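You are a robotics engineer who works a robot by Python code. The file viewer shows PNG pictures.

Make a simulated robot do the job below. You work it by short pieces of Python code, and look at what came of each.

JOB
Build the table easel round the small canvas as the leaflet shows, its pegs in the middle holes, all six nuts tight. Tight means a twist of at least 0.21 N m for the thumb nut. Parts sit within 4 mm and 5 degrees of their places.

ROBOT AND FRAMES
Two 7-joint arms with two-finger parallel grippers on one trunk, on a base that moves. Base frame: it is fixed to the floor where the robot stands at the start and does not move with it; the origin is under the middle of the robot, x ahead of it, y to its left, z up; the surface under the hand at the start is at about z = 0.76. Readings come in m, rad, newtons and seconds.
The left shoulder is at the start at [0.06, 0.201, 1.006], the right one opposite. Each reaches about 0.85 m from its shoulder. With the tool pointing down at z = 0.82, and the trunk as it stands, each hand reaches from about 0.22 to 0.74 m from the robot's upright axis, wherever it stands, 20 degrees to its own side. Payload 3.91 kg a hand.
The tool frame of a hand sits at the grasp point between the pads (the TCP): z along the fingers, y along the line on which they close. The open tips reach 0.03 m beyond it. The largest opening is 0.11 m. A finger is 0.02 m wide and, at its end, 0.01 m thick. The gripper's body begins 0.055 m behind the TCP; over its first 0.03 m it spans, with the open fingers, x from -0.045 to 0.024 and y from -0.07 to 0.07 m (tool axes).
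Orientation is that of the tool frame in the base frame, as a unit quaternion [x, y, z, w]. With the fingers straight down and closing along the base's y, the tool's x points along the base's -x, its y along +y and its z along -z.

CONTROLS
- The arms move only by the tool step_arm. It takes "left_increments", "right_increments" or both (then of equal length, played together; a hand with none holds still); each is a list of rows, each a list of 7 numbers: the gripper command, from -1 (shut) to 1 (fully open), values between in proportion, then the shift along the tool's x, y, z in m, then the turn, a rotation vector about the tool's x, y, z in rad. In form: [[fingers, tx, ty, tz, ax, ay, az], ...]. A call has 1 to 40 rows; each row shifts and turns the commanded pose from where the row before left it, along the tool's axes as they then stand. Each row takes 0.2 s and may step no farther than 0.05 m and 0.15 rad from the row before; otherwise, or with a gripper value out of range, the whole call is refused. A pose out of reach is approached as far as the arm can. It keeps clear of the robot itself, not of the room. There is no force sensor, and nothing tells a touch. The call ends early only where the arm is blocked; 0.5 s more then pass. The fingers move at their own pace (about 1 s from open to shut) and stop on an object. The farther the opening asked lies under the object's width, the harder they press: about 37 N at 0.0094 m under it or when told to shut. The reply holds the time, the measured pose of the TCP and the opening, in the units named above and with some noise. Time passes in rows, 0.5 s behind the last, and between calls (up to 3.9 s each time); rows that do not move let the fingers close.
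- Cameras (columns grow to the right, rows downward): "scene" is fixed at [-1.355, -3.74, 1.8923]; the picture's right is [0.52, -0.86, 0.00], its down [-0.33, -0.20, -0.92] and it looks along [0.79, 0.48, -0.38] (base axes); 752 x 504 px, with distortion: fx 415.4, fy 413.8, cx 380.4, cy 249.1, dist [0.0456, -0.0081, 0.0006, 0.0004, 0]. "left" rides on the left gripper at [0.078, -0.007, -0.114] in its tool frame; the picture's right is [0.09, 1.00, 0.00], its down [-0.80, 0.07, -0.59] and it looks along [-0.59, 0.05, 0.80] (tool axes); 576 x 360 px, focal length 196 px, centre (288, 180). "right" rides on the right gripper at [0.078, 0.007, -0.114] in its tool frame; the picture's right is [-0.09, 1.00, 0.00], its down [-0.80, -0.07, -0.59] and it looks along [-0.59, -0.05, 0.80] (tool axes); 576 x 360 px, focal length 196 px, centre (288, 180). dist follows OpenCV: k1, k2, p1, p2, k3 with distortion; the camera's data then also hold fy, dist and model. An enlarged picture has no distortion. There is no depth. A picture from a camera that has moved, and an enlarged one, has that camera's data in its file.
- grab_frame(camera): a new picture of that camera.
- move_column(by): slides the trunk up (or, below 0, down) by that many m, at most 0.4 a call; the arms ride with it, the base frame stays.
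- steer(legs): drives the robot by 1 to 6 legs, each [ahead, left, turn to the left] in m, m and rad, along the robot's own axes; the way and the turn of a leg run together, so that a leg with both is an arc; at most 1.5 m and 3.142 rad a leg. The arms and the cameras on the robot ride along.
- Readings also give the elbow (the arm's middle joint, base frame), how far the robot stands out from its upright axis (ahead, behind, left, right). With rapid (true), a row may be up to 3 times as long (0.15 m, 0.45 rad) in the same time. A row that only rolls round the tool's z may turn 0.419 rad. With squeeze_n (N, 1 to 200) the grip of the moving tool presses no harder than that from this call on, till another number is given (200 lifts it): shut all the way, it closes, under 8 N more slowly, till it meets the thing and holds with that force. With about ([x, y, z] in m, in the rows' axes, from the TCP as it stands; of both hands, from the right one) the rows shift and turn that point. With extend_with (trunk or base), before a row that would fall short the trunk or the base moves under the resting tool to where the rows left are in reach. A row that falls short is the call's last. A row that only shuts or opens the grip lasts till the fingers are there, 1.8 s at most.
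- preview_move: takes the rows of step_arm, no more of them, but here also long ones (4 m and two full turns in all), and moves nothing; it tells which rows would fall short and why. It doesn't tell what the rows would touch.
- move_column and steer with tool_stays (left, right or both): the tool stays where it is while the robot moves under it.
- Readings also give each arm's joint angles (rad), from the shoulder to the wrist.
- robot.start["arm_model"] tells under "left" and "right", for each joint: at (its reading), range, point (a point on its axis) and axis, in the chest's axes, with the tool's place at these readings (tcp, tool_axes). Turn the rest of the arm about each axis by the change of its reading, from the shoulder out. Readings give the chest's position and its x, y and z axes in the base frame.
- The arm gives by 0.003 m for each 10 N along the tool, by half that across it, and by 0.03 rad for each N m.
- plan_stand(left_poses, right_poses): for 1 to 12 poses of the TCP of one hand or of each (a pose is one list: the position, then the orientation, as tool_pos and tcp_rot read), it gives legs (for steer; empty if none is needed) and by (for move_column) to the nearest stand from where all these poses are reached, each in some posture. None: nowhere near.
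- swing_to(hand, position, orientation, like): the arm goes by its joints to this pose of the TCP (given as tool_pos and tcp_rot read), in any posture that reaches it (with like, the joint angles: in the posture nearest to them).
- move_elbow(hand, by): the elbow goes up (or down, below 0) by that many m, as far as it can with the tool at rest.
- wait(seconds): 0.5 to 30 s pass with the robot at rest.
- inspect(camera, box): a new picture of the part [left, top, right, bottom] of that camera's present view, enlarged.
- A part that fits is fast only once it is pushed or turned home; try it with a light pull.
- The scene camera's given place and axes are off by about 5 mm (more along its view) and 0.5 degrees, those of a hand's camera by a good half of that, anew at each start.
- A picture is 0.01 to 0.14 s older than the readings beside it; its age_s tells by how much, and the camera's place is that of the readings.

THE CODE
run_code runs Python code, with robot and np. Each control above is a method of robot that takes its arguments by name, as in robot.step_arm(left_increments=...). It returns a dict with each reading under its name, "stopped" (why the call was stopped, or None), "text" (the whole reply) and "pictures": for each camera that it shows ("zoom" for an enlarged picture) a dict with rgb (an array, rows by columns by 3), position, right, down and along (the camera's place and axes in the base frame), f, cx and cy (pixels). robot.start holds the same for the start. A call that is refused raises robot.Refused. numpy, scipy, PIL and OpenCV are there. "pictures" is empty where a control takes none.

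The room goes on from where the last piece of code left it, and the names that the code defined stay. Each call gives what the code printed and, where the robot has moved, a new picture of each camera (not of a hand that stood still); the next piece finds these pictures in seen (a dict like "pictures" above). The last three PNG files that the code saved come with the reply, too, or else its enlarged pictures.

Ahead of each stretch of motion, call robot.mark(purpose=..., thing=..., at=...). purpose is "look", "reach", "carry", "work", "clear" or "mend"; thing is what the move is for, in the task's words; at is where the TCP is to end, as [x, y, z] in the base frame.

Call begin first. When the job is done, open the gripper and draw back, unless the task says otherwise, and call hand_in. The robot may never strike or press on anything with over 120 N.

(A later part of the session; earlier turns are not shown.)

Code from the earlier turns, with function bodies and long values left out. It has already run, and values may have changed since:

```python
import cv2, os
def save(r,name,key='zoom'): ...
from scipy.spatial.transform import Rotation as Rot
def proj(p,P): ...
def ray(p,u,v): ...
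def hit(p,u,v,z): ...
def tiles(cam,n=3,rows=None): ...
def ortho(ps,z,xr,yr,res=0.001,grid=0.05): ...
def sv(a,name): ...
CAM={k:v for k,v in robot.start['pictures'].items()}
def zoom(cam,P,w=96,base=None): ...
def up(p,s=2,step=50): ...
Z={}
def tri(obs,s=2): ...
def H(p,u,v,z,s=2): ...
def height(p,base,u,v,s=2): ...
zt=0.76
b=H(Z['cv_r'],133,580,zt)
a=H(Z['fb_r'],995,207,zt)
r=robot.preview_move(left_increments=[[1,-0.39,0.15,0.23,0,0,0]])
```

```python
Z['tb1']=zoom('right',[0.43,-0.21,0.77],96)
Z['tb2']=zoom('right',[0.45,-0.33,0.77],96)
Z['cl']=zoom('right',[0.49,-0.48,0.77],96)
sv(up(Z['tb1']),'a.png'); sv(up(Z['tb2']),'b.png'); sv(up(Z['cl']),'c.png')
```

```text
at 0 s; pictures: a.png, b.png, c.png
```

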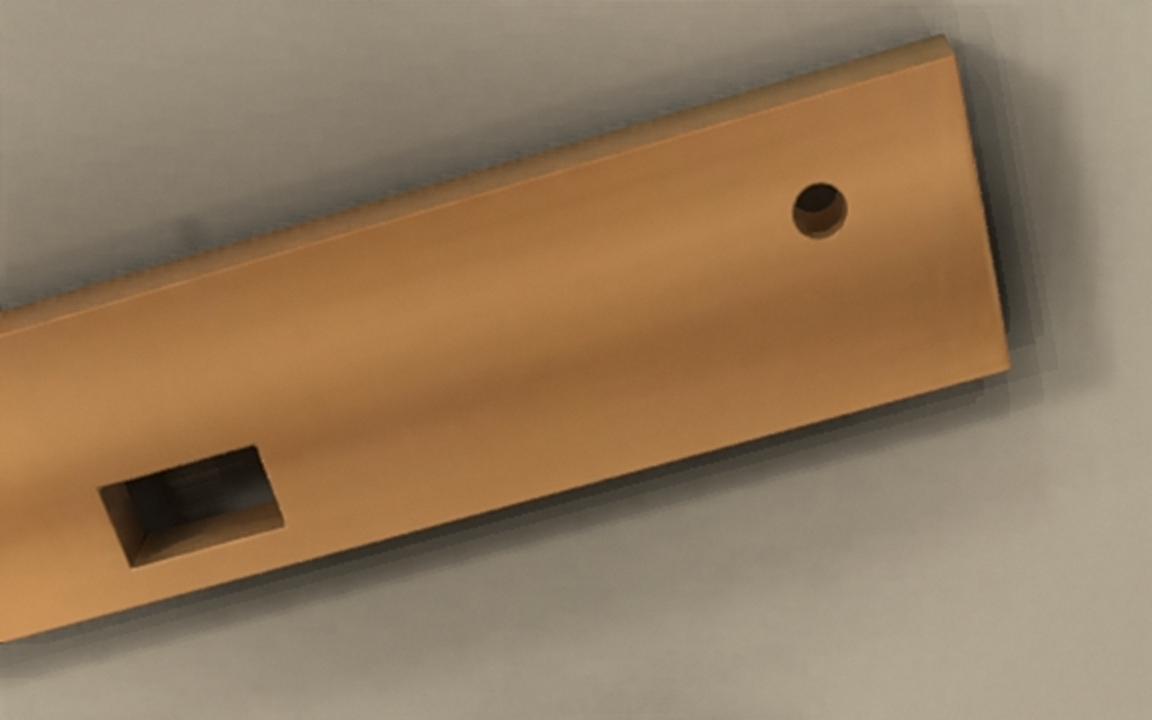

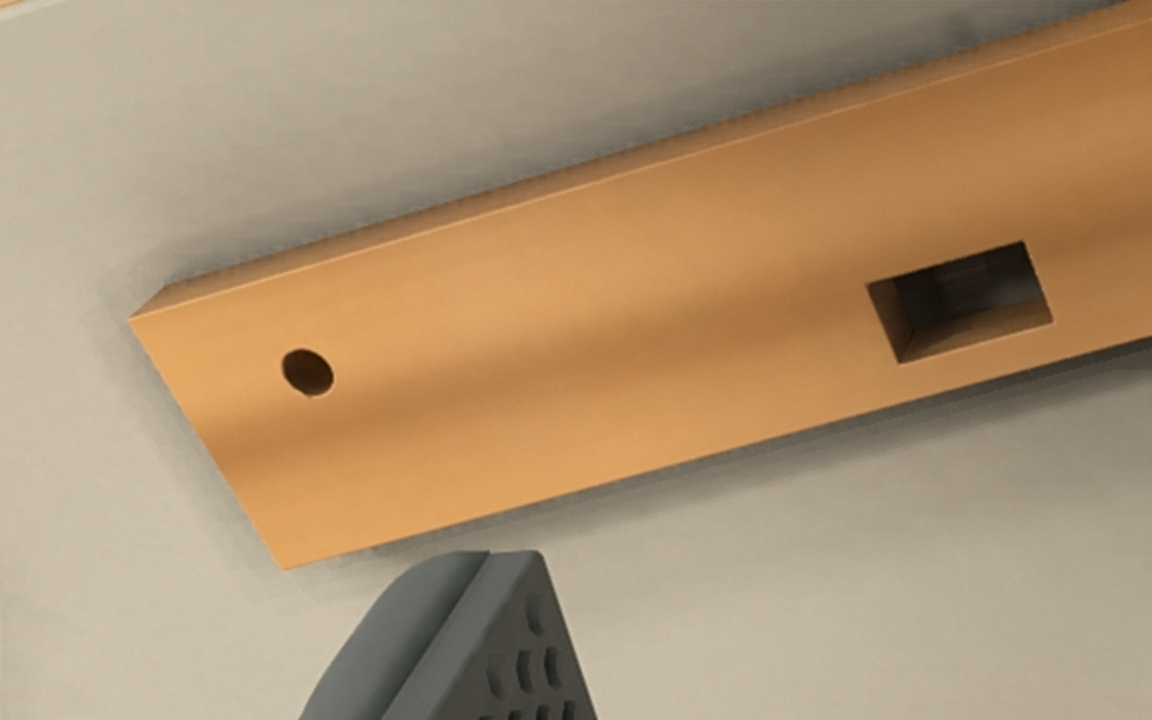

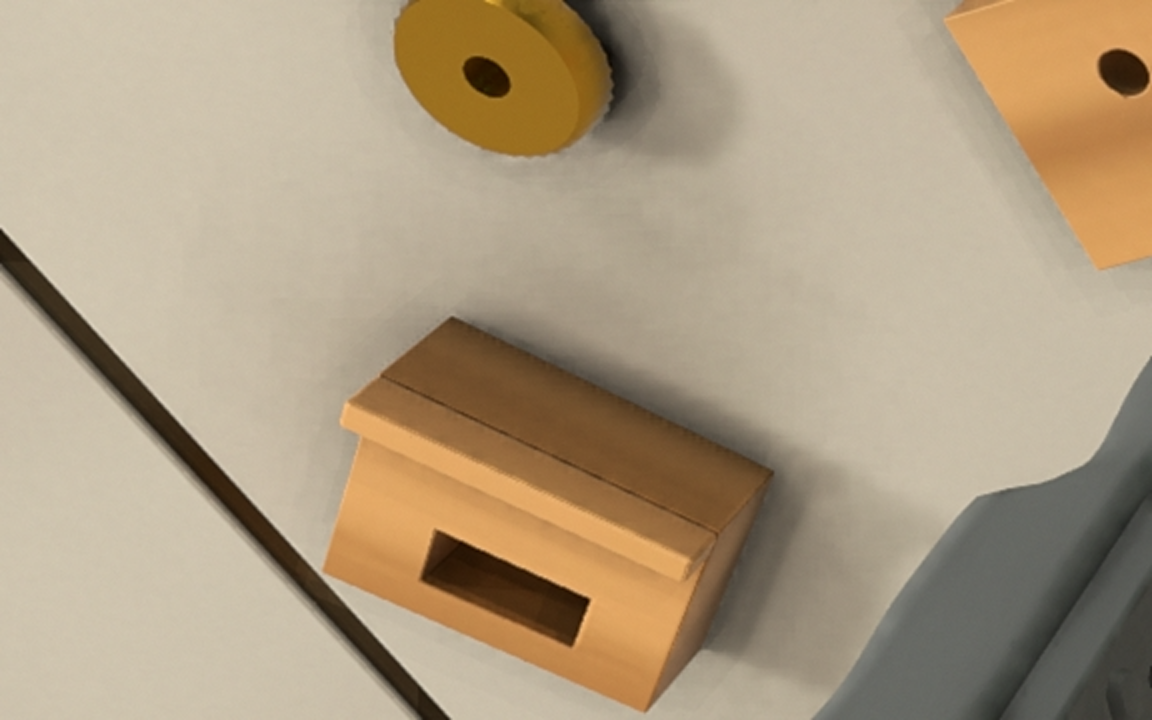

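```python
Z['tb_l']=zoom('left',[0.45,-0.24,0.77],140)
Z['up_l']=zoom('left',[0.63,-0.36,0.77],110)
Z['ld_r']=zoom('right',[0.53,0.0,0.77],110)
sv(up(Z['tb_l']),'a.png'); sv(up(Z['up_l']),'b.png'); sv(up(Z['ld_r']),'c.png')
```

```text
at 0 s; pictures: a.png, b.png, c.png
```

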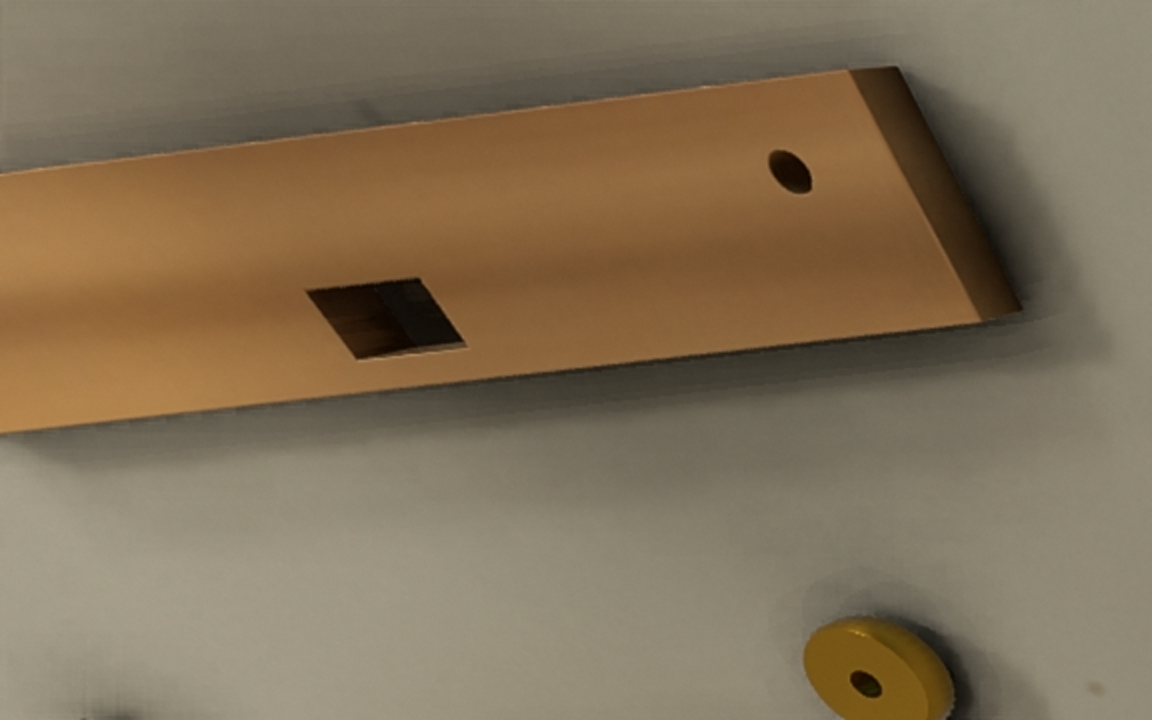

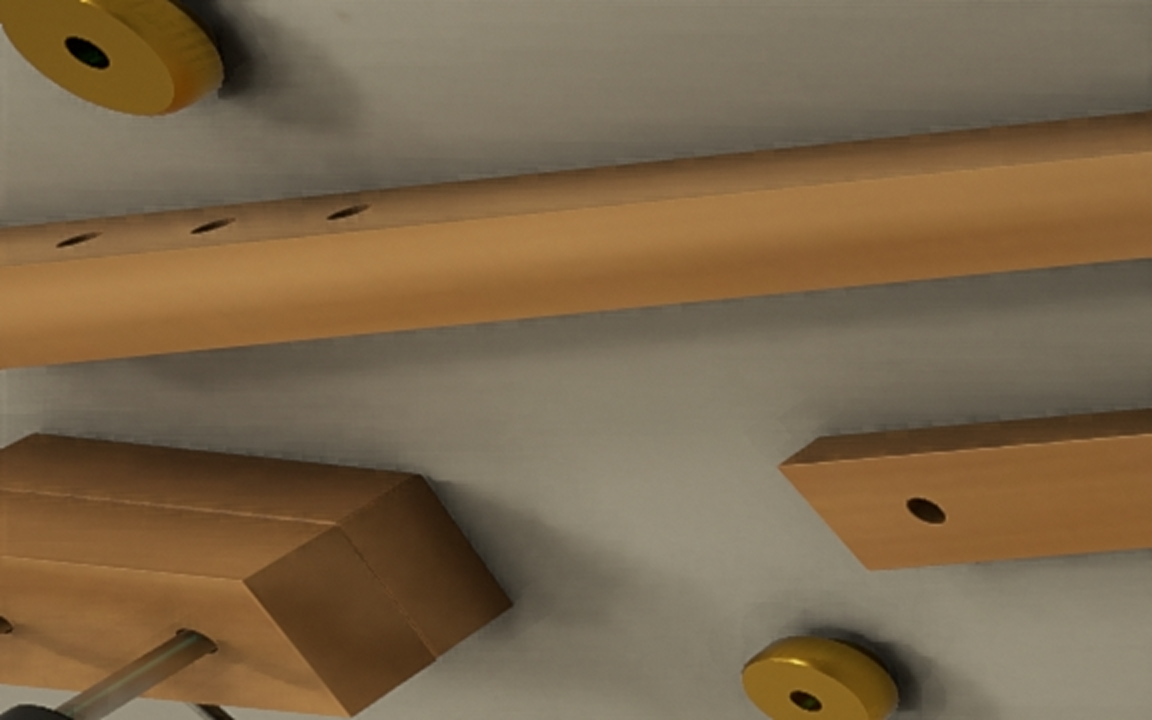

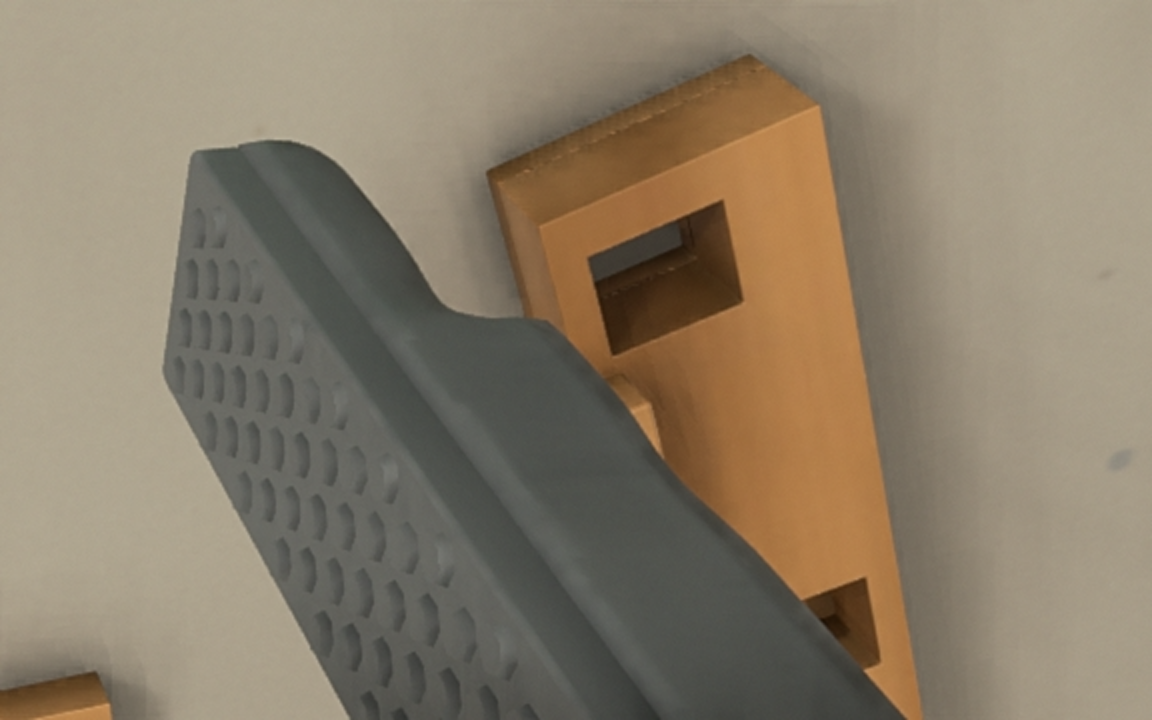

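```python
pairs={'tb_hole':[('tb1',820,210),('tb_l',790,172)],
'tb_c1':[('tb1',953,56),('tb_l',848,70)],'tb_c1b':[('tb1',945,35),('tb_l',898,66)],'tb_c2':[('tb1',1010,369),('tb_l',981,321)],
'tb_m1':[('tb1',98,488),('tb_l',304,291)],'tb_m2':[('tb1',257,444),('tb_l',420,277)],'tb_m3':[('tb1',285,526),('tb_l',468,348)],'tb_m4':[('tb1',132,569),('tb_l',358,360)],
'ld_c1':[('ld_r',820,105),('ld_l',511,52)],'ld_c1b':[('ld_r',750,54),('ld_l',531,21)],'ld_c2':[('ld_r',541,226),('ld_l',343,113)],'ld_c2b':[('ld_r',487,173),('ld_l',375,78)],
'ld_h1':[('ld_r',587,257),('ld_l',386,144)],'ld_h2':[('ld_r',724,199),('ld_l',469,114)],'ld_h3':[('ld_r',744,302),('ld_l',515,197)],'ld_h4':[('ld_r',612,356),('ld_l',437,225)],
'ld_m2':[('ld_r',866,577),('ld_l',686,427)],'ld_m3':[('ld_r',880,664),('ld_l',723,496)],
'speck':[('ld_r',1119,460),('ld_l',907,379)],'speck2':[('ld_r',1106,274),('ld_l',847,235)]}
PT={}
for k,v in pairs.items():
    X,e=tri([(Z[n],u,w) for n,u,w in v]); PT[k]=X; print(k,X,e[0].round(4))
zt=0.7715
h1=H(Z['tb1'],820,210,zt); h2=H(Z['tb2'],308,372,zt); print('holes',h1,h2,np.linalg.norm(h1-h2),np.degrees(np.arctan2(*(h1-h2)[[1,0]]))-90)
c=[H(Z['tb1'],953,56,zt),H(Z['tb1'],1010,369,zt),H(Z['tb2'],129,319,zt),H(Z['tb2'],284,570,zt)]
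print(np.linalg.norm(c[0]-c[1]),np.linalg.norm(c[0]-c[2]),np.linalg.norm(c[2]-c[3]))
print('hole dia',np.linalg.norm(H(Z['tb1'],792,212,zt)-H(Z['tb1'],848,208,zt)))
for a,b in [('tb_m1','tb_m2'),('tb_m2','tb_m3'),('ld_c1','ld_c2'),('ld_h1','ld_h2'),('ld_h2','ld_h3'),('ld_m2','ld_m3')]: print(a,b,np.linalg.norm(PT[a]-PT[b]))
a=H(Z['cl'],452,317,0.759); b=H(Z['cl'],774,473,0.759); print(a,b,np.linalg.norm(a-b),height(Z['cl'],a,381,376),height(Z['cl'],a,345,402))
for uv in [(381,376),(718,533),(646,713),(323,571),(435,530),(591,599),(574,647),(420,580)]: print(H(Z['cl'],*uv,0.779))
```

```text
tb_hole [ 0.4101 -0.1738  0.7764] 0.0
tb_c1 [ 0.3919 -0.1554  0.7756] 0.0003
tb_c1b [ 0.3919 -0.155   0.7626] 0.0003
tb_c2 [ 0.4345 -0.1474  0.7757] 0.0
tb_m1 [ 0.4398 -0.2808  0.7785] 0.0003
tb_m2 [ 0.4354 -0.2565  0.7777] 0.0002
tb_m3 [ 0.4483 -0.2546  0.7776] 0.0004
tb_m4 [ 0.4527 -0.2786  0.778 ] 0.0003
ld_c1 [0.4761 0.0219 0.7826] 0.0001
ld_c1b [0.4758 0.0213 0.76  ] 0.0
ld_c2 [ 0.4947 -0.0206  0.7831] 0.0001
ld_c2b [ 0.4947 -0.0205  0.7593] 0.0006
ld_h1 [ 0.5016 -0.0111  0.7832] 0.0002
ld_h2 [0.4923 0.0102 0.7829] 0.0001
ld_h3 [0.5133 0.0194 0.7828] 0.0
ld_h4 [ 0.5228 -0.0014  0.7825] 0.0001
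ld_m2 [0.5785 0.061  0.7824] 0.0002
ld_m3 [0.6015 0.0711 0.782 ] 0.0001
speck [0.5717 0.1222 0.7579] 0.0001
speck2 [0.5275 0.1029 0.7583] 0.0
holes [ 0.4114 -0.1735  0.7715] [ 0.4481 -0.3707  0.7715] 0.20054445895271006 10.552070186705393
0.04366729481033577 0.24369585958451695 0.04372630597329656
hole dia 0.007805640418318359
tb_m1 tb_m2 0.024681701493275796
tb_m2 tb_m3 0.013011315182428129
ld_c1 ld_c2 0.04636372432840825
ld_h1 ld_h2 0.02329742709321805
ld_h2 ld_h3 0.02291139940224152
ld_m2 ld_m3 0.025134712393832557
[ 0.4855 -0.5064  0.759 ] [ 0.5203 -0.4658  0.759 ] 0.05351384981014408 [ 0.4856 -0.5063  0.7787] [ 0.4853 -0.5065  0.7875]
[ 0.4855 -0.506   0.779 ]
[ 0.5199 -0.4654  0.779 ]
[ 0.5563 -0.4963  0.779 ]
[ 0.5215 -0.537   0.779 ]
[ 0.5151 -0.5132  0.779 ]
[ 0.5312 -0.4938  0.779 ]
[ 0.5409 -0.5019  0.779 ]
[ 0.5248 -0.5213  0.779 ]
at 0 s; pictures: none, as the robot has not moved
```

```python
TH=np.radians(10.55)
U=np.array([np.cos(TH),np.sin(TH),0]); V=np.array([-np.sin(TH),np.cos(TH),0]); ZZ=np.array([0,0,1.])
RT=np.stack([U,V,ZZ],1)
def T(P): return np.asarray(P)@RT      # base -> table coords
def B(p): return RT@np.asarray(p,float)   # table -> base
print('back edge',T(H(Z['fb_r'],1062,326,0.76)),T(H(Z['cv_r'],660,717,0.76)),T(H(Z['cv_r'],1150,648,0.76)))
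print('footB',[T(H(Z['fb_r'],u,v,0.7815)) for u,v in [(1086,281),(1029,370),(935,350),(389,409),(459,399),(444,434),(372,446)]])
print('footA',[T(H(Z['fa1'],u,v,0.7815)) for u,v in [(467,562),(633,547),(579,444)]],[T(H(Z['fa2'],u,v,0.7815)) for u,v in [(454,632),(531,622),(512,701),(436,711)]])
a=H(Z['fa1'],419,513,0.759); print(height(Z['fa1'],a,467,562))
a=H(Z['fa1'],579,444,0.7815); print(height(Z['fa1'],a,647,506))
print('uprA',T(H(Z['fa1'],982,326,0.759)),T(H(Z['fa1'],1057,371,0.781)),T(H(Z['fa1'],925,718,0.781)),T(H(Z['fa1'],1030,718,0.781)))
print('left edge',T(H(Z['cv_l'],1000,635,0.76)),T(H(Z['cv_l'],1150,350,0.76)))
Z['s4']=robot.inspect(camera='scene',box=[110,250,190,304])['pictures']['zoom']
Z['s5']=robot.inspect(camera='scene',box=[95,180,155,220])['pictures']['zoom']
Z['le']=zoom('left',[0.45,0.52,0.76],140)
sv(up(Z['s4'],1.5),'a.png'); sv(up(Z['s5'],1.5),'b.png'); sv(up(Z['le']),'c.png')
```

```text
back edge [0.9028 0.2774 0.76  ] [0.9027 0.3006 0.76  ] [0.9039 0.3975 0.76  ]
footB [array([0.8483, 0.2439, 0.7815]), array([0.881 , 0.2449, 0.7815]), array([0.867 , 0.2215, 0.7815]), array([0.8582, 0.109 , 0.7815]), array([0.8583, 0.1235, 0.7815]), array([0.8721, 0.1238, 0.7815]), array([0.8728, 0.1088, 0.7815])]
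footA [array([0.5911, 0.2626, 0.7815]), array([0.5909, 0.2951, 0.7815]), array([0.5665, 0.2784, 0.7815])] [array([0.454 , 0.2696, 0.7815]), array([0.4536, 0.2847, 0.7815]), array([0.4689, 0.2856, 0.7815]), array([0.4694, 0.2703, 0.7815])]
[0.5334 0.3669 0.7808]
[0.5059 0.3774 0.8073]
uprA [0.5601 0.3652 0.759 ] [0.5599 0.3653 0.781 ] [0.6397 0.3687 0.781 ] [0.6419 0.391  0.781 ]
left edge [0.8151 0.4301 0.76  ] [0.7019 0.4322 0.76  ]
at 0 s; pictures: a.png, b.png, c.png
```

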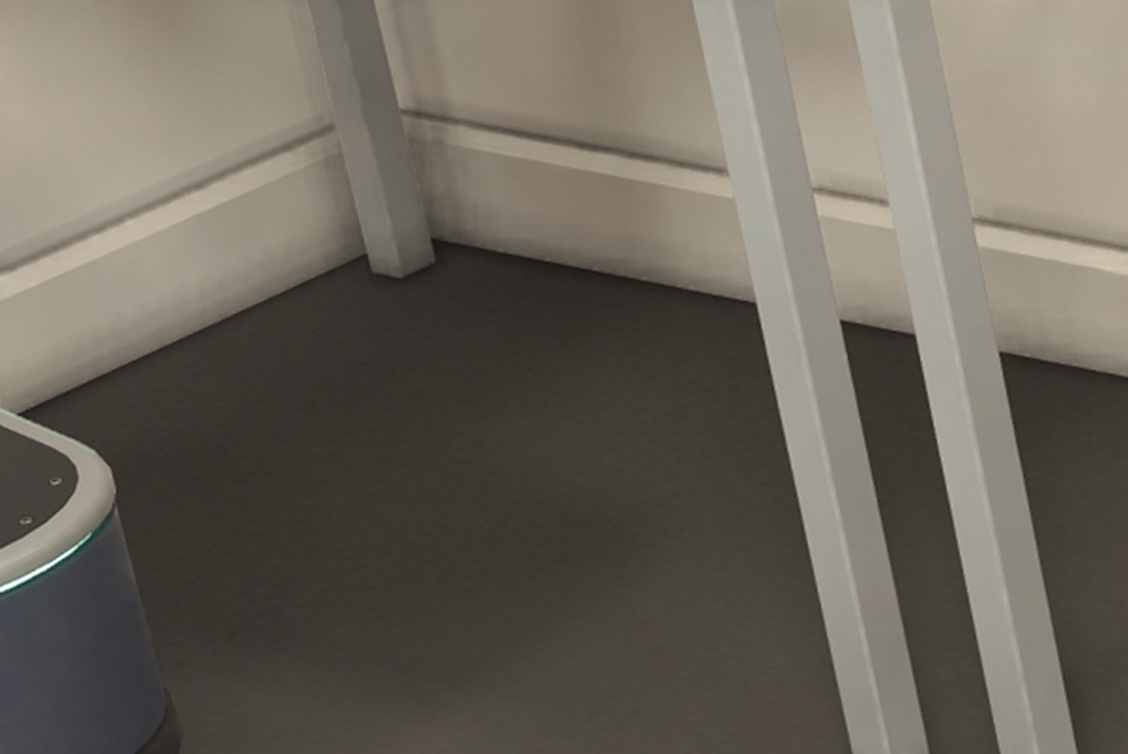

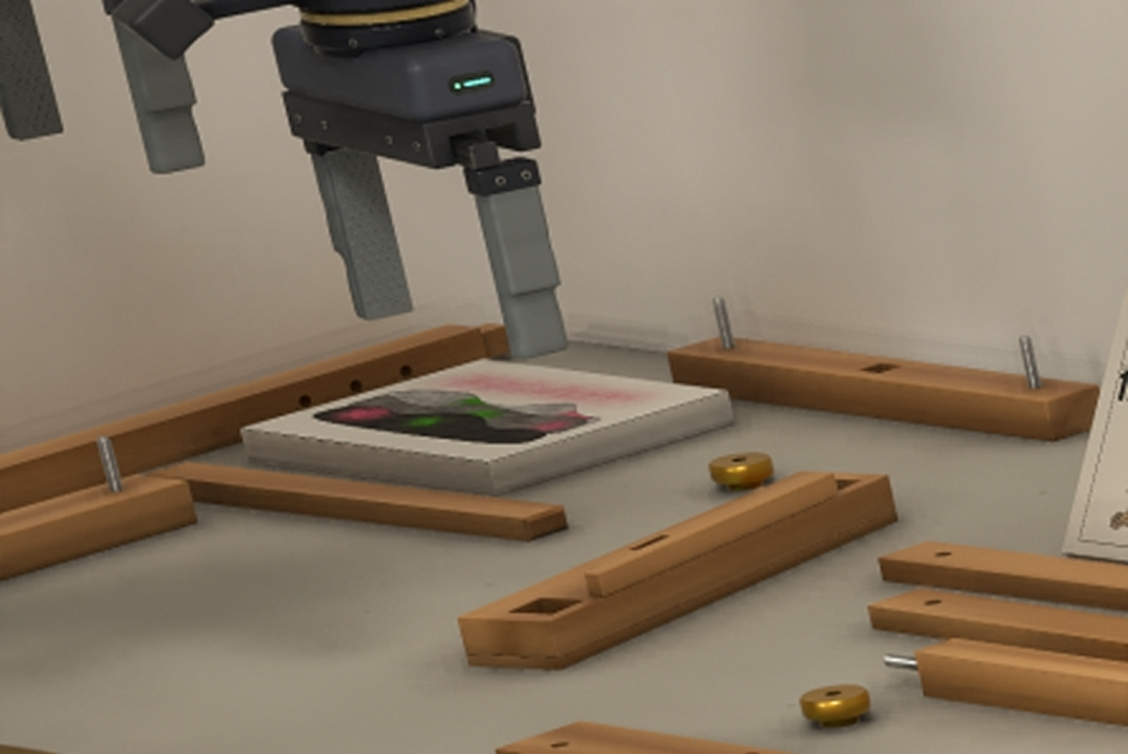

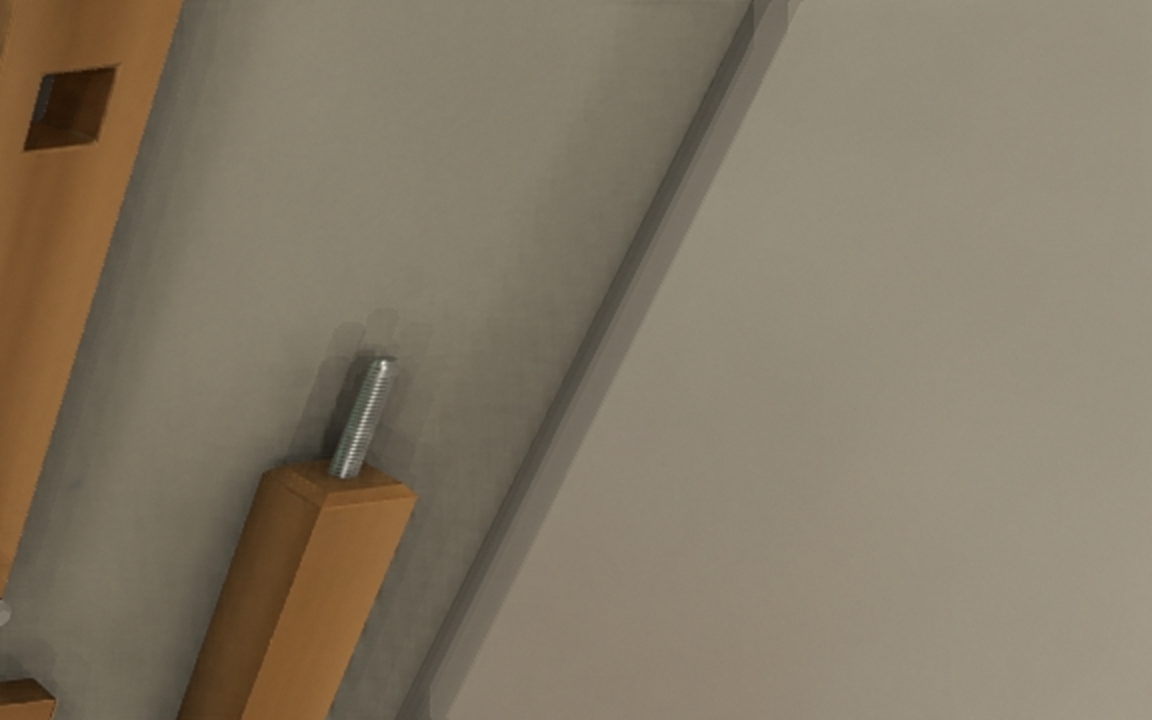

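```python
from scipy.optimize import least_squares
obs=[('s5',491,461,[0.639,0.2902,0.7755]),('s5',729,390,[0.7719,0.3128,0.776]),('s5',242,427,[0.6052,0.4548,0.7755]),('s5',459,620,[0.4761,0.0219,0.7826]),('s5',667,351,[0.7903,0.3963,0.781]),('s5',188,481,[0.5334,0.3669,0.781]),
('s5',560,745,[0.4114,-0.1735,0.772]),('s3',86,400,[0.4481,-0.3707,0.772]),('s3',419,418,[0.5199,-0.4654,0.779]),('s3',594,360,[0.5215,-0.537,0.779])]
def corr(p,rv,dt=np.zeros(3)):
    q=dict(p); R=Rot.from_rotvec(rv).as_matrix()
    for k in('right','down','along'): q[k]=R@p[k]
    q['position']=p['position']+dt; return q
def res(x):
    r=[]
    for n,u,v,P in obs: r+=list(proj(corr(Z[n],x),P)[0]-np.array([u,v])/1.5)
    return np.r_[r,x*100]
s=least_squares(res,np.zeros(3),loss='soft_l1'); print(np.degrees(s.x),res(s.x)[:-3].reshape(-1,2).round(1).tolist())
```

```text
[-0.2484 -0.2462  0.265 ] [[0.1, 0.0], [-1.3, 1.4], [-0.7, 0.5], [-0.1, -2.6], [0.2, 0.1], [-1.8, -2.3], [1.5, 0.1], [3.7, 0.3], [17.1, -30.6], [-13.5, 30.7]]
at 0 s; pictures: none, as the robot has not moved
```

```python
obs=obs[:8]; s=least_squares(res,np.zeros(3),loss='soft_l1'); SC_RV=s.x; print(np.degrees(s.x),res(s.x)[:-3].reshape(-1,2).round(1).tolist())
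S=lambda n: corr(Z[n],SC_RV)
for nm,uv in [('skirt back',(436,240)),('skirt back',(755,302)),('skirt back',(1126,376)),('skirt left',(366,254)),('skirt left',(22,411)),('leg',(372,273)),('leg',(402,279)),('leg',(435,263))]:
    print(nm,T(H(S('s4'),*uv,0,1.5)))
def hitplane(p,u,v,n,d,s=2):
    r=ray(p,u/s,v/s); return p['position']+r*(d-n@p['position'])/(n@r)
ub=T(H(S('s4'),755,302,0,1.5))[0]
q=hitplane(S('s4'),733,197,U,ub,1.5); print('skirt top',T(q)); print('wall',T(H(S('s4'),728,175,q[2],1.5)))
for nm,uv in [('leg',(838,486)),('leg',(852,488)),('leg',(868,480))]: print(nm,T(H(S('s2'),*uv,0,1.5)))
print('junction',T(H(S('s3'),418,562,0.76,1.5)))
for y in(-0.2,-0.22,-0.24):
    print(y,[hitplane(S('s1'),u,v,np.array([0,1.,0]),y,1.5) for u,v in [(668,397),(650,308),(320,488)]])
print('base front',H(S('s2'),530,490,0.03,1.5))
# leaflet, block, nuts
for nm,n,uv,z in [('leaflet L','s3',(300,93),0.76),('leaflet R','s3',(1128,205),0.76),('cb far L','s3',(68,126),0.76),('cb far R','s3',(587,189),0.76),('cb near L','s3',(55,187),0.76),('cb near R','s3',(566,255),0.76),
  ('uprB','s3',(123,272),0.76),('uprB','s3',(738,361),0.76),('block','s3',(895,328),0.76),('block','s3',(997,303),0.76),('block','s3',(772,287),0.76),('nut','s3',(230,454),0.774),('nut','s3',(447,329),0.774),('nut','s5',(740,459),0.774),('nut','s5',(835,694),0.774)]:
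    print(nm,T(H(S(n),*uv,z,1.5)))
```

```text
[-0.2686 -0.286   0.2762] [[0.2, -0.0], [-1.2, 1.5], [-0.7, 0.4], [-0.2, -2.7], [0.3, 0.1], [-1.8, -2.4], [1.4, 0.1], [3.5, 0.5]]
skirt back [ 0.8946  0.3879 -0.    ]
skirt back [0.8992 0.074  0.    ]
skirt back [ 0.9018 -0.2766 -0.    ]
skirt left [0.8561 0.4157 0.    ]
skirt left [0.5673 0.4157 0.    ]
leg [0.8325 0.3825 0.    ]
leg [0.8329 0.3525 0.    ]
leg [ 0.8632  0.3535 -0.    ]
skirt top [0.8992 0.0741 0.0863]
wall [0.9283 0.1096 0.0863]
leg [ 0.3564 -0.5823  0.    ]
leg [ 0.3593 -0.6053  0.    ]
leg [ 0.3852 -0.6091  0.    ]
junction [ 0.3124 -0.657   0.76  ]
-0.2 [array([ 0.1397, -0.2   ,  0.7483]), array([ 0.144 , -0.2   ,  0.8254]), array([-0.1172, -0.2   ,  0.7512])]
-0.22 [array([ 0.1313, -0.22  ,  0.7548]), array([ 0.1355, -0.22  ,  0.8315]), array([-0.1242, -0.22  ,  0.7576])]
-0.24 [array([ 0.1228, -0.24  ,  0.7612]), array([ 0.127 , -0.24  ,  0.8375]), array([-0.1312, -0.24  ,  0.7641])]
base front [ 0.1928 -0.2019  0.03  ]
leaflet L [ 0.7042 -0.1795  0.76  ]
leaflet R [ 0.7109 -0.58    0.76  ]
cb far L [ 0.6389 -0.1336  0.76  ]
cb far R [ 0.6513 -0.3788  0.76  ]
cb near L [ 0.5794 -0.1939  0.76  ]
cb near R [ 0.587  -0.4356  0.76  ]
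uprB [ 0.5118 -0.3031  0.76  ]
uprB [ 0.5159 -0.5895  0.76  ]
block [ 0.5655 -0.6122  0.76  ]
block [ 0.6015 -0.6241  0.76  ]
block [ 0.5858 -0.5346  0.76  ]
nut [ 0.3433 -0.5432  0.774 ]
nut [ 0.474  -0.5018  0.774 ]
nut [0.7332 0.0622 0.774 ]
nut [ 0.4681 -0.3014  0.774 ]
at 0 s; pictures: none, as the robot has not moved
```

```python
Z['w1']=robot.inspect(camera='scene',box=[70,145,145,200])['pictures']['zoom']
Z['w2']=robot.inspect(camera='scene',box=[10,120,150,240])['pictures']['zoom']
AM=robot.start['arm_model']
def fk_all(hand,q,chest_p,chest_R):
    m=AM[hand]; R=np.eye(3); t=np.zeros(3); pts=[];axs=[];Rs=[]
    for i in range(7):
        a=np.array(m['axis'][i]); a=a/np.linalg.norm(a); p=np.array(m['point'][i])
        pts.append(R@p+t); axs.append(R@a)
        Ri=Rot.from_rotvec(a*(q[i]-m['at'][i])).as_matrix()
        t=R@(p-Ri@p)+t; R=R@Ri; Rs.append(R)
    tp=R@np.array(m['tcp'])+t; tR=R@np.array(m['tool_axes']).T
    return chest_R@tp+chest_p, chest_R@tR, np.array(pts)@chest_R.T+chest_p, np.array(axs)@chest_R.T
ST=robot.start
def chest(st=None):
    st=st or ST
    return np.array(st['chest position']),np.array(st['chest axes']).T
ims=[]
for n in('w1','w2'):
    im=up(Z[n],1.5); p=S(n)
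    for hand in('left','right'):
        tp,tR,pts,axs=fk_all(hand,ST[hand+'_joint angles'],*chest())
        for P,a in zip(pts,axs):
            uv=proj(p,np.array([P-0.05*a,P,P+0.05*a]))[0]*1.5
            cv2.line(im,tuple(uv[0].astype(int)),tuple(uv[2].astype(int)),(0,255,0),1); cv2.circle(im,tuple(uv[1].astype(int)),3,(255,0,0),-1)
        uv=proj(p,np.array([tp,CAM[hand]['position']]))[0]*1.5
        for w in uv: cv2.circle(im,tuple(w.astype(int)),3,(255,255,0),-1)
    ims.append(im); print(n,'px per cm',p['f']*1.5*0.01/proj(p,np.array([0.4,-0.2,1.1]))[1])
sv(ims[0],'a.png'); sv(ims[1],'b.png')
```

```text
w1 px per cm 16.957846816137646
w2 px per cm 7.8170510908101924
at 0 s; pictures: a.png, b.png
```

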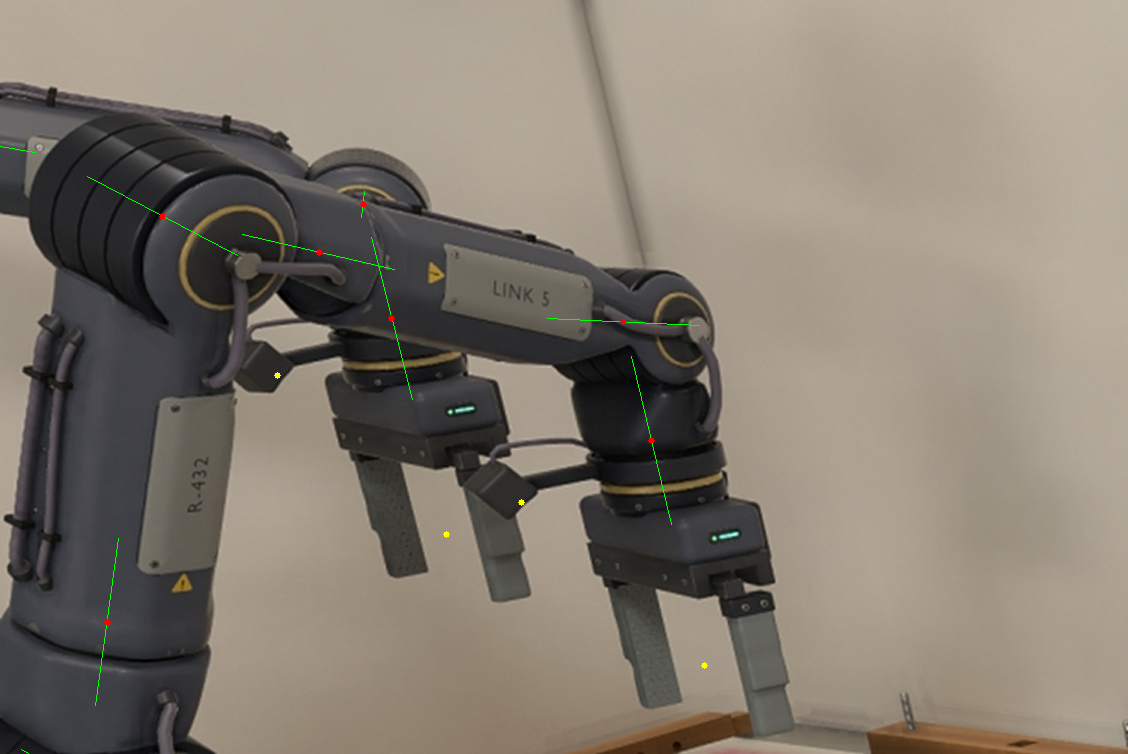

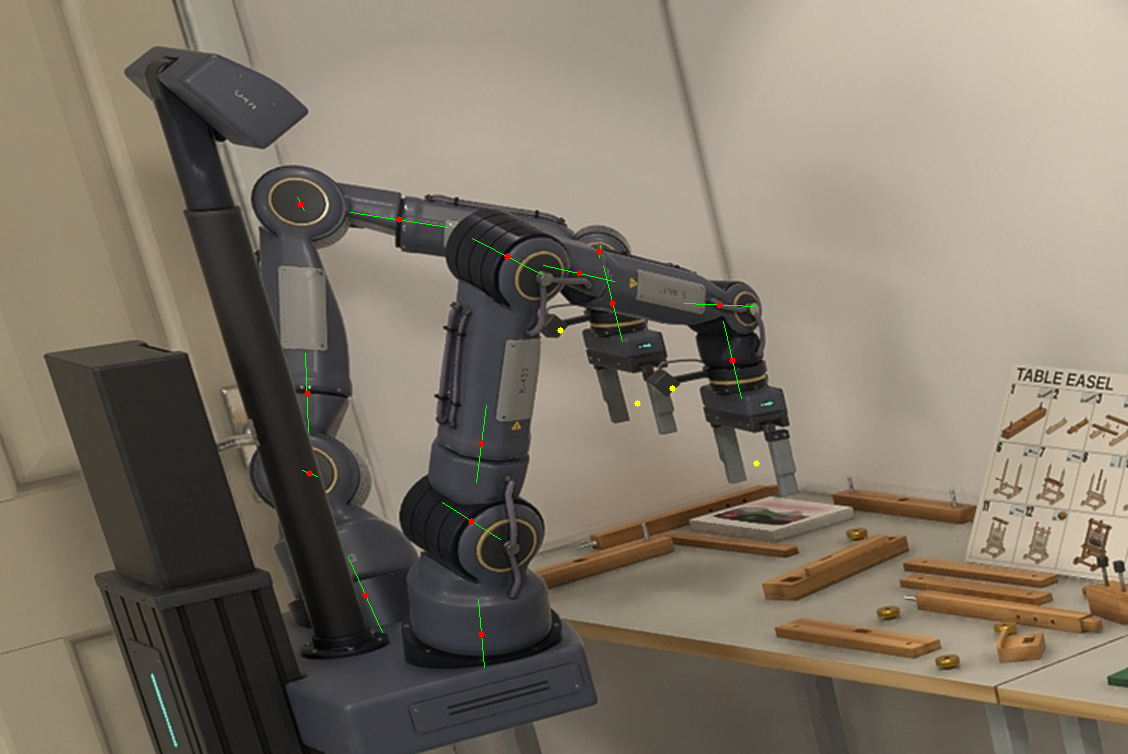

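```python
p=S('s4')
for nm,n,d,pts in [('back',U,0.899,[(600,146),(600,168),(1050,233),(1050,257),(600,271),(1050,361)]),('left',V,0.4157,[(100,228),(100,253),(300,140),(300,165),(100,375),(300,284)])]:
    print(nm,[T(hitplane(p,u,v,n,d,1.5)).round(4).tolist() for u,v in pts])
Z['s6']=robot.inspect(camera='scene',box=[122,252,152,272])['pictures']['zoom']
Z['corner_r']=zoom('right',B([0.91,0.44,0.82]),96)
sv(up(Z['s6'],1.5),'a.png')
im=up(Z['corner_r']).astype(float); im=np.clip((im-np.percentile(im,20))*2.5+60,0,255).astype(np.uint8); sv(im,'b.png')
# room corner line seen from the scene camera
for uv in [(583,0),(645,262)]:
    for uu in (0.905,0.915,0.925): print(T(hitplane(S('w1'),*uv,U,uu,1.5)),end=' ')
    print()
```

```text
back [[0.899, 0.1988, 0.1077], [0.899, 0.2038, 0.0888], [0.899, -0.2319, 0.1086], [0.899, -0.2276, 0.0887], [0.899, 0.2271, -0.0006], [0.899, -0.2088, 0.0014]]
left [[0.6573, 0.4157, 0.1065], [0.6527, 0.4157, 0.0885], [0.8251, 0.4157, 0.1077], [0.8204, 0.4157, 0.0891], [0.63, 0.4157, 0.0003], [0.7981, 0.4157, 0.0001]]
[0.905  0.4333 1.275 ] [0.915  0.4465 1.2729] [0.925  0.4597 1.2708] 
[0.905  0.432  1.0919] [0.915  0.4452 1.0892] [0.925  0.4585 1.0864]
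at 0 s; pictures: a.png, b.png
```

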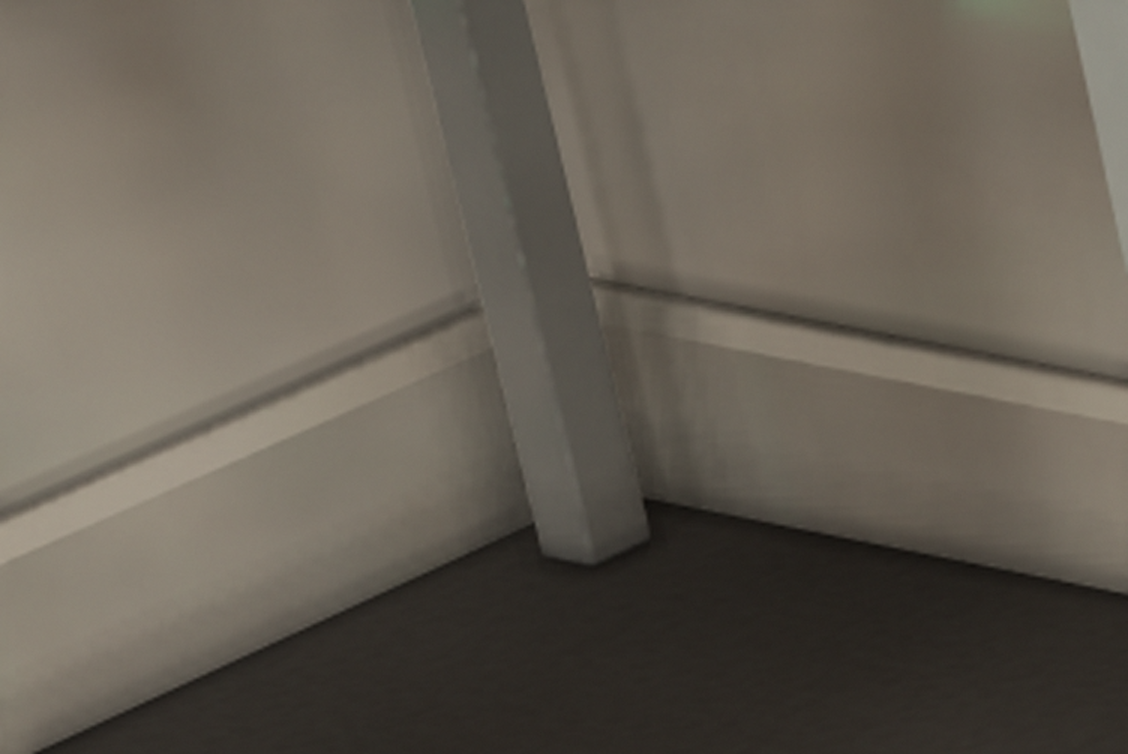

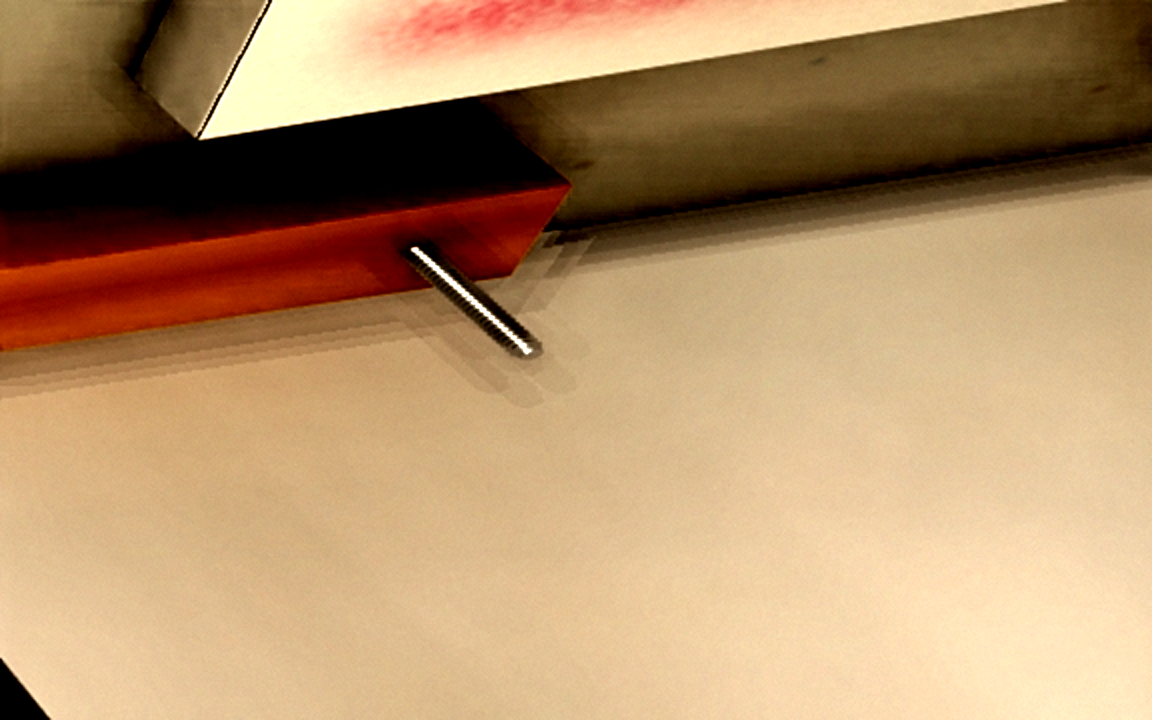

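```python
WALL_U,WALL_V,ZT=0.906,0.432,0.76
def unit(v): v=np.asarray(v,float); return v/np.linalg.norm(v)
def Rz(a): return Rot.from_rotvec([0,0,np.radians(a)]).as_matrix()
def Rax(ax,a): return Rot.from_rotvec(unit(ax)*np.radians(a)).as_matrix()
def frame(z,x):
    z=unit(z); x=np.asarray(x,float); x=unit(x-(x@z)*z); return np.stack([x,np.cross(z,x),z],1)
def down(az):  # tool down, camera side (tool x) toward table azimuth az (deg; 0=+u, 90=+v)
    return frame(-ZZ,Rz(az)@U)
def ik(hand,p,R,q0,cp,cR,it=100,pref=None):
    q=np.array(q0,float); rg=np.array(AM[hand]['range'])
    for k in range(it):
        tp,tR,pts,axs=fk_all(hand,q,cp,cR)
        e=np.r_[p-tp,0.3*Rot.from_matrix(R@tR.T).as_rotvec()]
        if np.linalg.norm(e)<2e-4: break
        J=np.r_[np.cross(axs,tp-pts).T,0.3*axs.T]
        w=np.ones(7); 
        dq=J.T@np.linalg.solve(J@J.T+1e-4*np.eye(6),e)
        lim=((q<=rg[:,0]+0.021)&(dq<0))|((q>=rg[:,1]-0.021)&(dq>0))
        if lim.any():
            J[:,lim]=0; dq=J.T@np.linalg.solve(J@J.T+1e-4*np.eye(6),e)
        dq*=min(1,0.3/max(abs(dq).max(),1e-9)); q=np.clip(q+dq,rg[:,0]+0.02,rg[:,1]-0.02)
    return q,np.linalg.norm(e)
def boxpts(xr,yr,zr,n=3):
    return np.array([[x,y,z] for x in np.linspace(*xr,n) for y in np.linspace(*yr,2*n-1) for z in np.linspace(*zr,n)])
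def body(hand,q,cp,cR,gap=0.05):
    tp,tR,pts,axs=fk_all(hand,q,cp,cR); o={}
    g=gap/2
    o['fing']=(np.r_[boxpts((-.01,.01),(g,g+.01),(0.008,.03),2),boxpts((-.01,.01),(-g-.01,-g),(0.008,.03),2),boxpts((-.01,.01),(g,g+.016),(-.065,.008),3),boxpts((-.01,.01),(-g-.016,-g),(-.065,.008),3)]@tR.T+tp,0)
    o['hous']=(boxpts((-.027,.027),(-.057,.057),(-.105,-.063),4)@tR.T+tp,0)
    o['cam']=(np.array([[0.085,0,-0.124],[0.06,0,-0.125]])@tR.T+tp,0.025)
    o['flange']=(np.array([[0,0,z] for z in(-.125,-.15,-.175)])@tR.T+tp,0.042)
    o['wrist']=(np.array([pts[5]+s*axs[5] for s in(-.025,0,.025)]),0.042)
    o['fore']=(np.array([pts[3]+(pts[5]-pts[3])*s for s in np.linspace(0,1,8)]),0.045)
    o['elbow']=(np.array([pts[3]+s*axs[3] for s in(-.025,0,.025)]),0.055)
    o['upper']=(np.array([pts[1]+(pts[3]-pts[1])*s for s in np.linspace(0,1,6)]),0.058)
    return o
def wallclear(o):
    c=[]
    for k,(P,r) in o.items():
        t=T(P); c+=[(WALL_V-t[:,1].max()-r,k+'/left'),(WALL_U-t[:,0].max()-r,k+'/back')]
    return min(c)
def stand(u,v,head=0,dz=0): return B([u,v,1.0057+dz]),Rz(10.55+head)
QL0=ST['left_joint angles']; QR0=ST['right_joint angles']
# far foot
for bu in(0.12,0.14):
  for tilt in(15,20):
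    R=Rax(V,-tilt)@down(-90); c=B([0.865,0.117,0.772]); p=c-0.021*R[:,2]
    q,e=ik('left',p,R,QL0,*stand(bu,-0.083)); print('footB',bu,tilt,q.round(2),round(e,4),wallclear(body('left',q,*stand(bu,-0.083),0.048)))
# left peg
for (cu,cv,yaw) in[(0.462,0.177,0),(0.46,0.115,0),(0.47,0.125,10),(0.475,0.11,12),(0.48,0.10,13)]:
  for ang in(60,68):
    e_=Rz(yaw)@V; f_=Rz(yaw)@U; pdir=-e_
    head=B([cu,cv,0.845])+e_*(0.111+0.056)
    side=np.cos(np.radians(40))*f_-np.sin(np.radians(40))*ZZ
    z=np.cos(np.radians(ang))*pdir+np.sin(np.radians(ang))*side; R=frame(z,pdir); p=head-0.018*z
    q,e=ik('left',p,R,QL0,*stand(0.04,-0.10)); print('peg',cu,cv,yaw,ang,q.round(2),round(e,4),wallclear(body('left',q,*stand(0.04,-0.1),0.014)))
```

```text
footB 0.12 15 [-0.09  1.37 -0.4   0.52  0.04  1.01  1.56] 0.0001 (np.float64(0.005810458530658091), 'fing/back')
footB 0.12 20 [-0.12  1.29 -0.41  0.71  0.06  0.82  1.55] 0.0 (np.float64(0.005978894594883766), 'fing/back')
footB 0.14 15 [-0.13  1.28 -0.4   0.72  0.04  0.91  1.56] 0.0 (np.float64(0.005732314205239231), 'fing/back')
footB 0.14 20 [-0.15  1.22 -0.42  0.87  0.05  0.73  1.55] 0.0 (np.float64(0.005974056954713314), 'fing/back')
peg 0.462 0.177 0 60 [ 0.71  0.57 -0.41  1.75  1.18  1.15 -0.56] 0.0 (np.float64(-0.07705007300267239), 'wrist/left')
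peg 0.462 0.177 0 68 [ 0.68  0.5  -0.4   1.87  1.28  0.99 -0.65] 0.0001 (np.float64(-0.051431779652111285), 'wrist/left')
peg 0.46 0.115 0 60 [ 0.66  0.49 -0.33  1.96  1.25  1.01 -0.65] 0.0 (np.float64(-0.01664230864864049), 'wrist/left')
peg 0.46 0.115 0 68 [ 0.64  0.43 -0.31  2.06  1.4   0.85 -0.77] 0.0 (np.float64(0.008444049872956085), 'wrist/left')
peg 0.47 0.125 10 60 [ 0.63  0.45 -0.43  2.09  1.44  0.98 -0.76] 0.0 (np.float64(-0.0013744485864779152), 'wrist/left')
peg 0.47 0.125 10 68 [ 0.57  0.39 -0.44  2.19  1.63  0.84 -0.89] 0.0 (np.float64(0.025387238347437426), 'wrist/left')
peg 0.475 0.11 12 60 [ 0.6   0.43 -0.42  2.16  1.53  0.93 -0.82] 0.0 (np.float64(0.019251561256927653), 'wrist/left')
peg 0.475 0.11 12 68 [ 0.53  0.38 -0.43  2.26  1.74  0.81 -0.96] 0.0 (np.float64(0.046227722754955326), 'wrist/left')
peg 0.48 0.1 13 60 [ 0.59  0.42 -0.39  2.2   1.58  0.9  -0.85] 0.0 (np.float64(0.03211380625205188), 'wrist/left')
peg 0.48 0.1 13 68 [ 0.52  0.37 -0.4   2.29  1.81  0.78 -1.01] 0.0 (np.float64(0.05916008979563917), 'wrist/left')
at 0 s; pictures: none, as the robot has not moved
```

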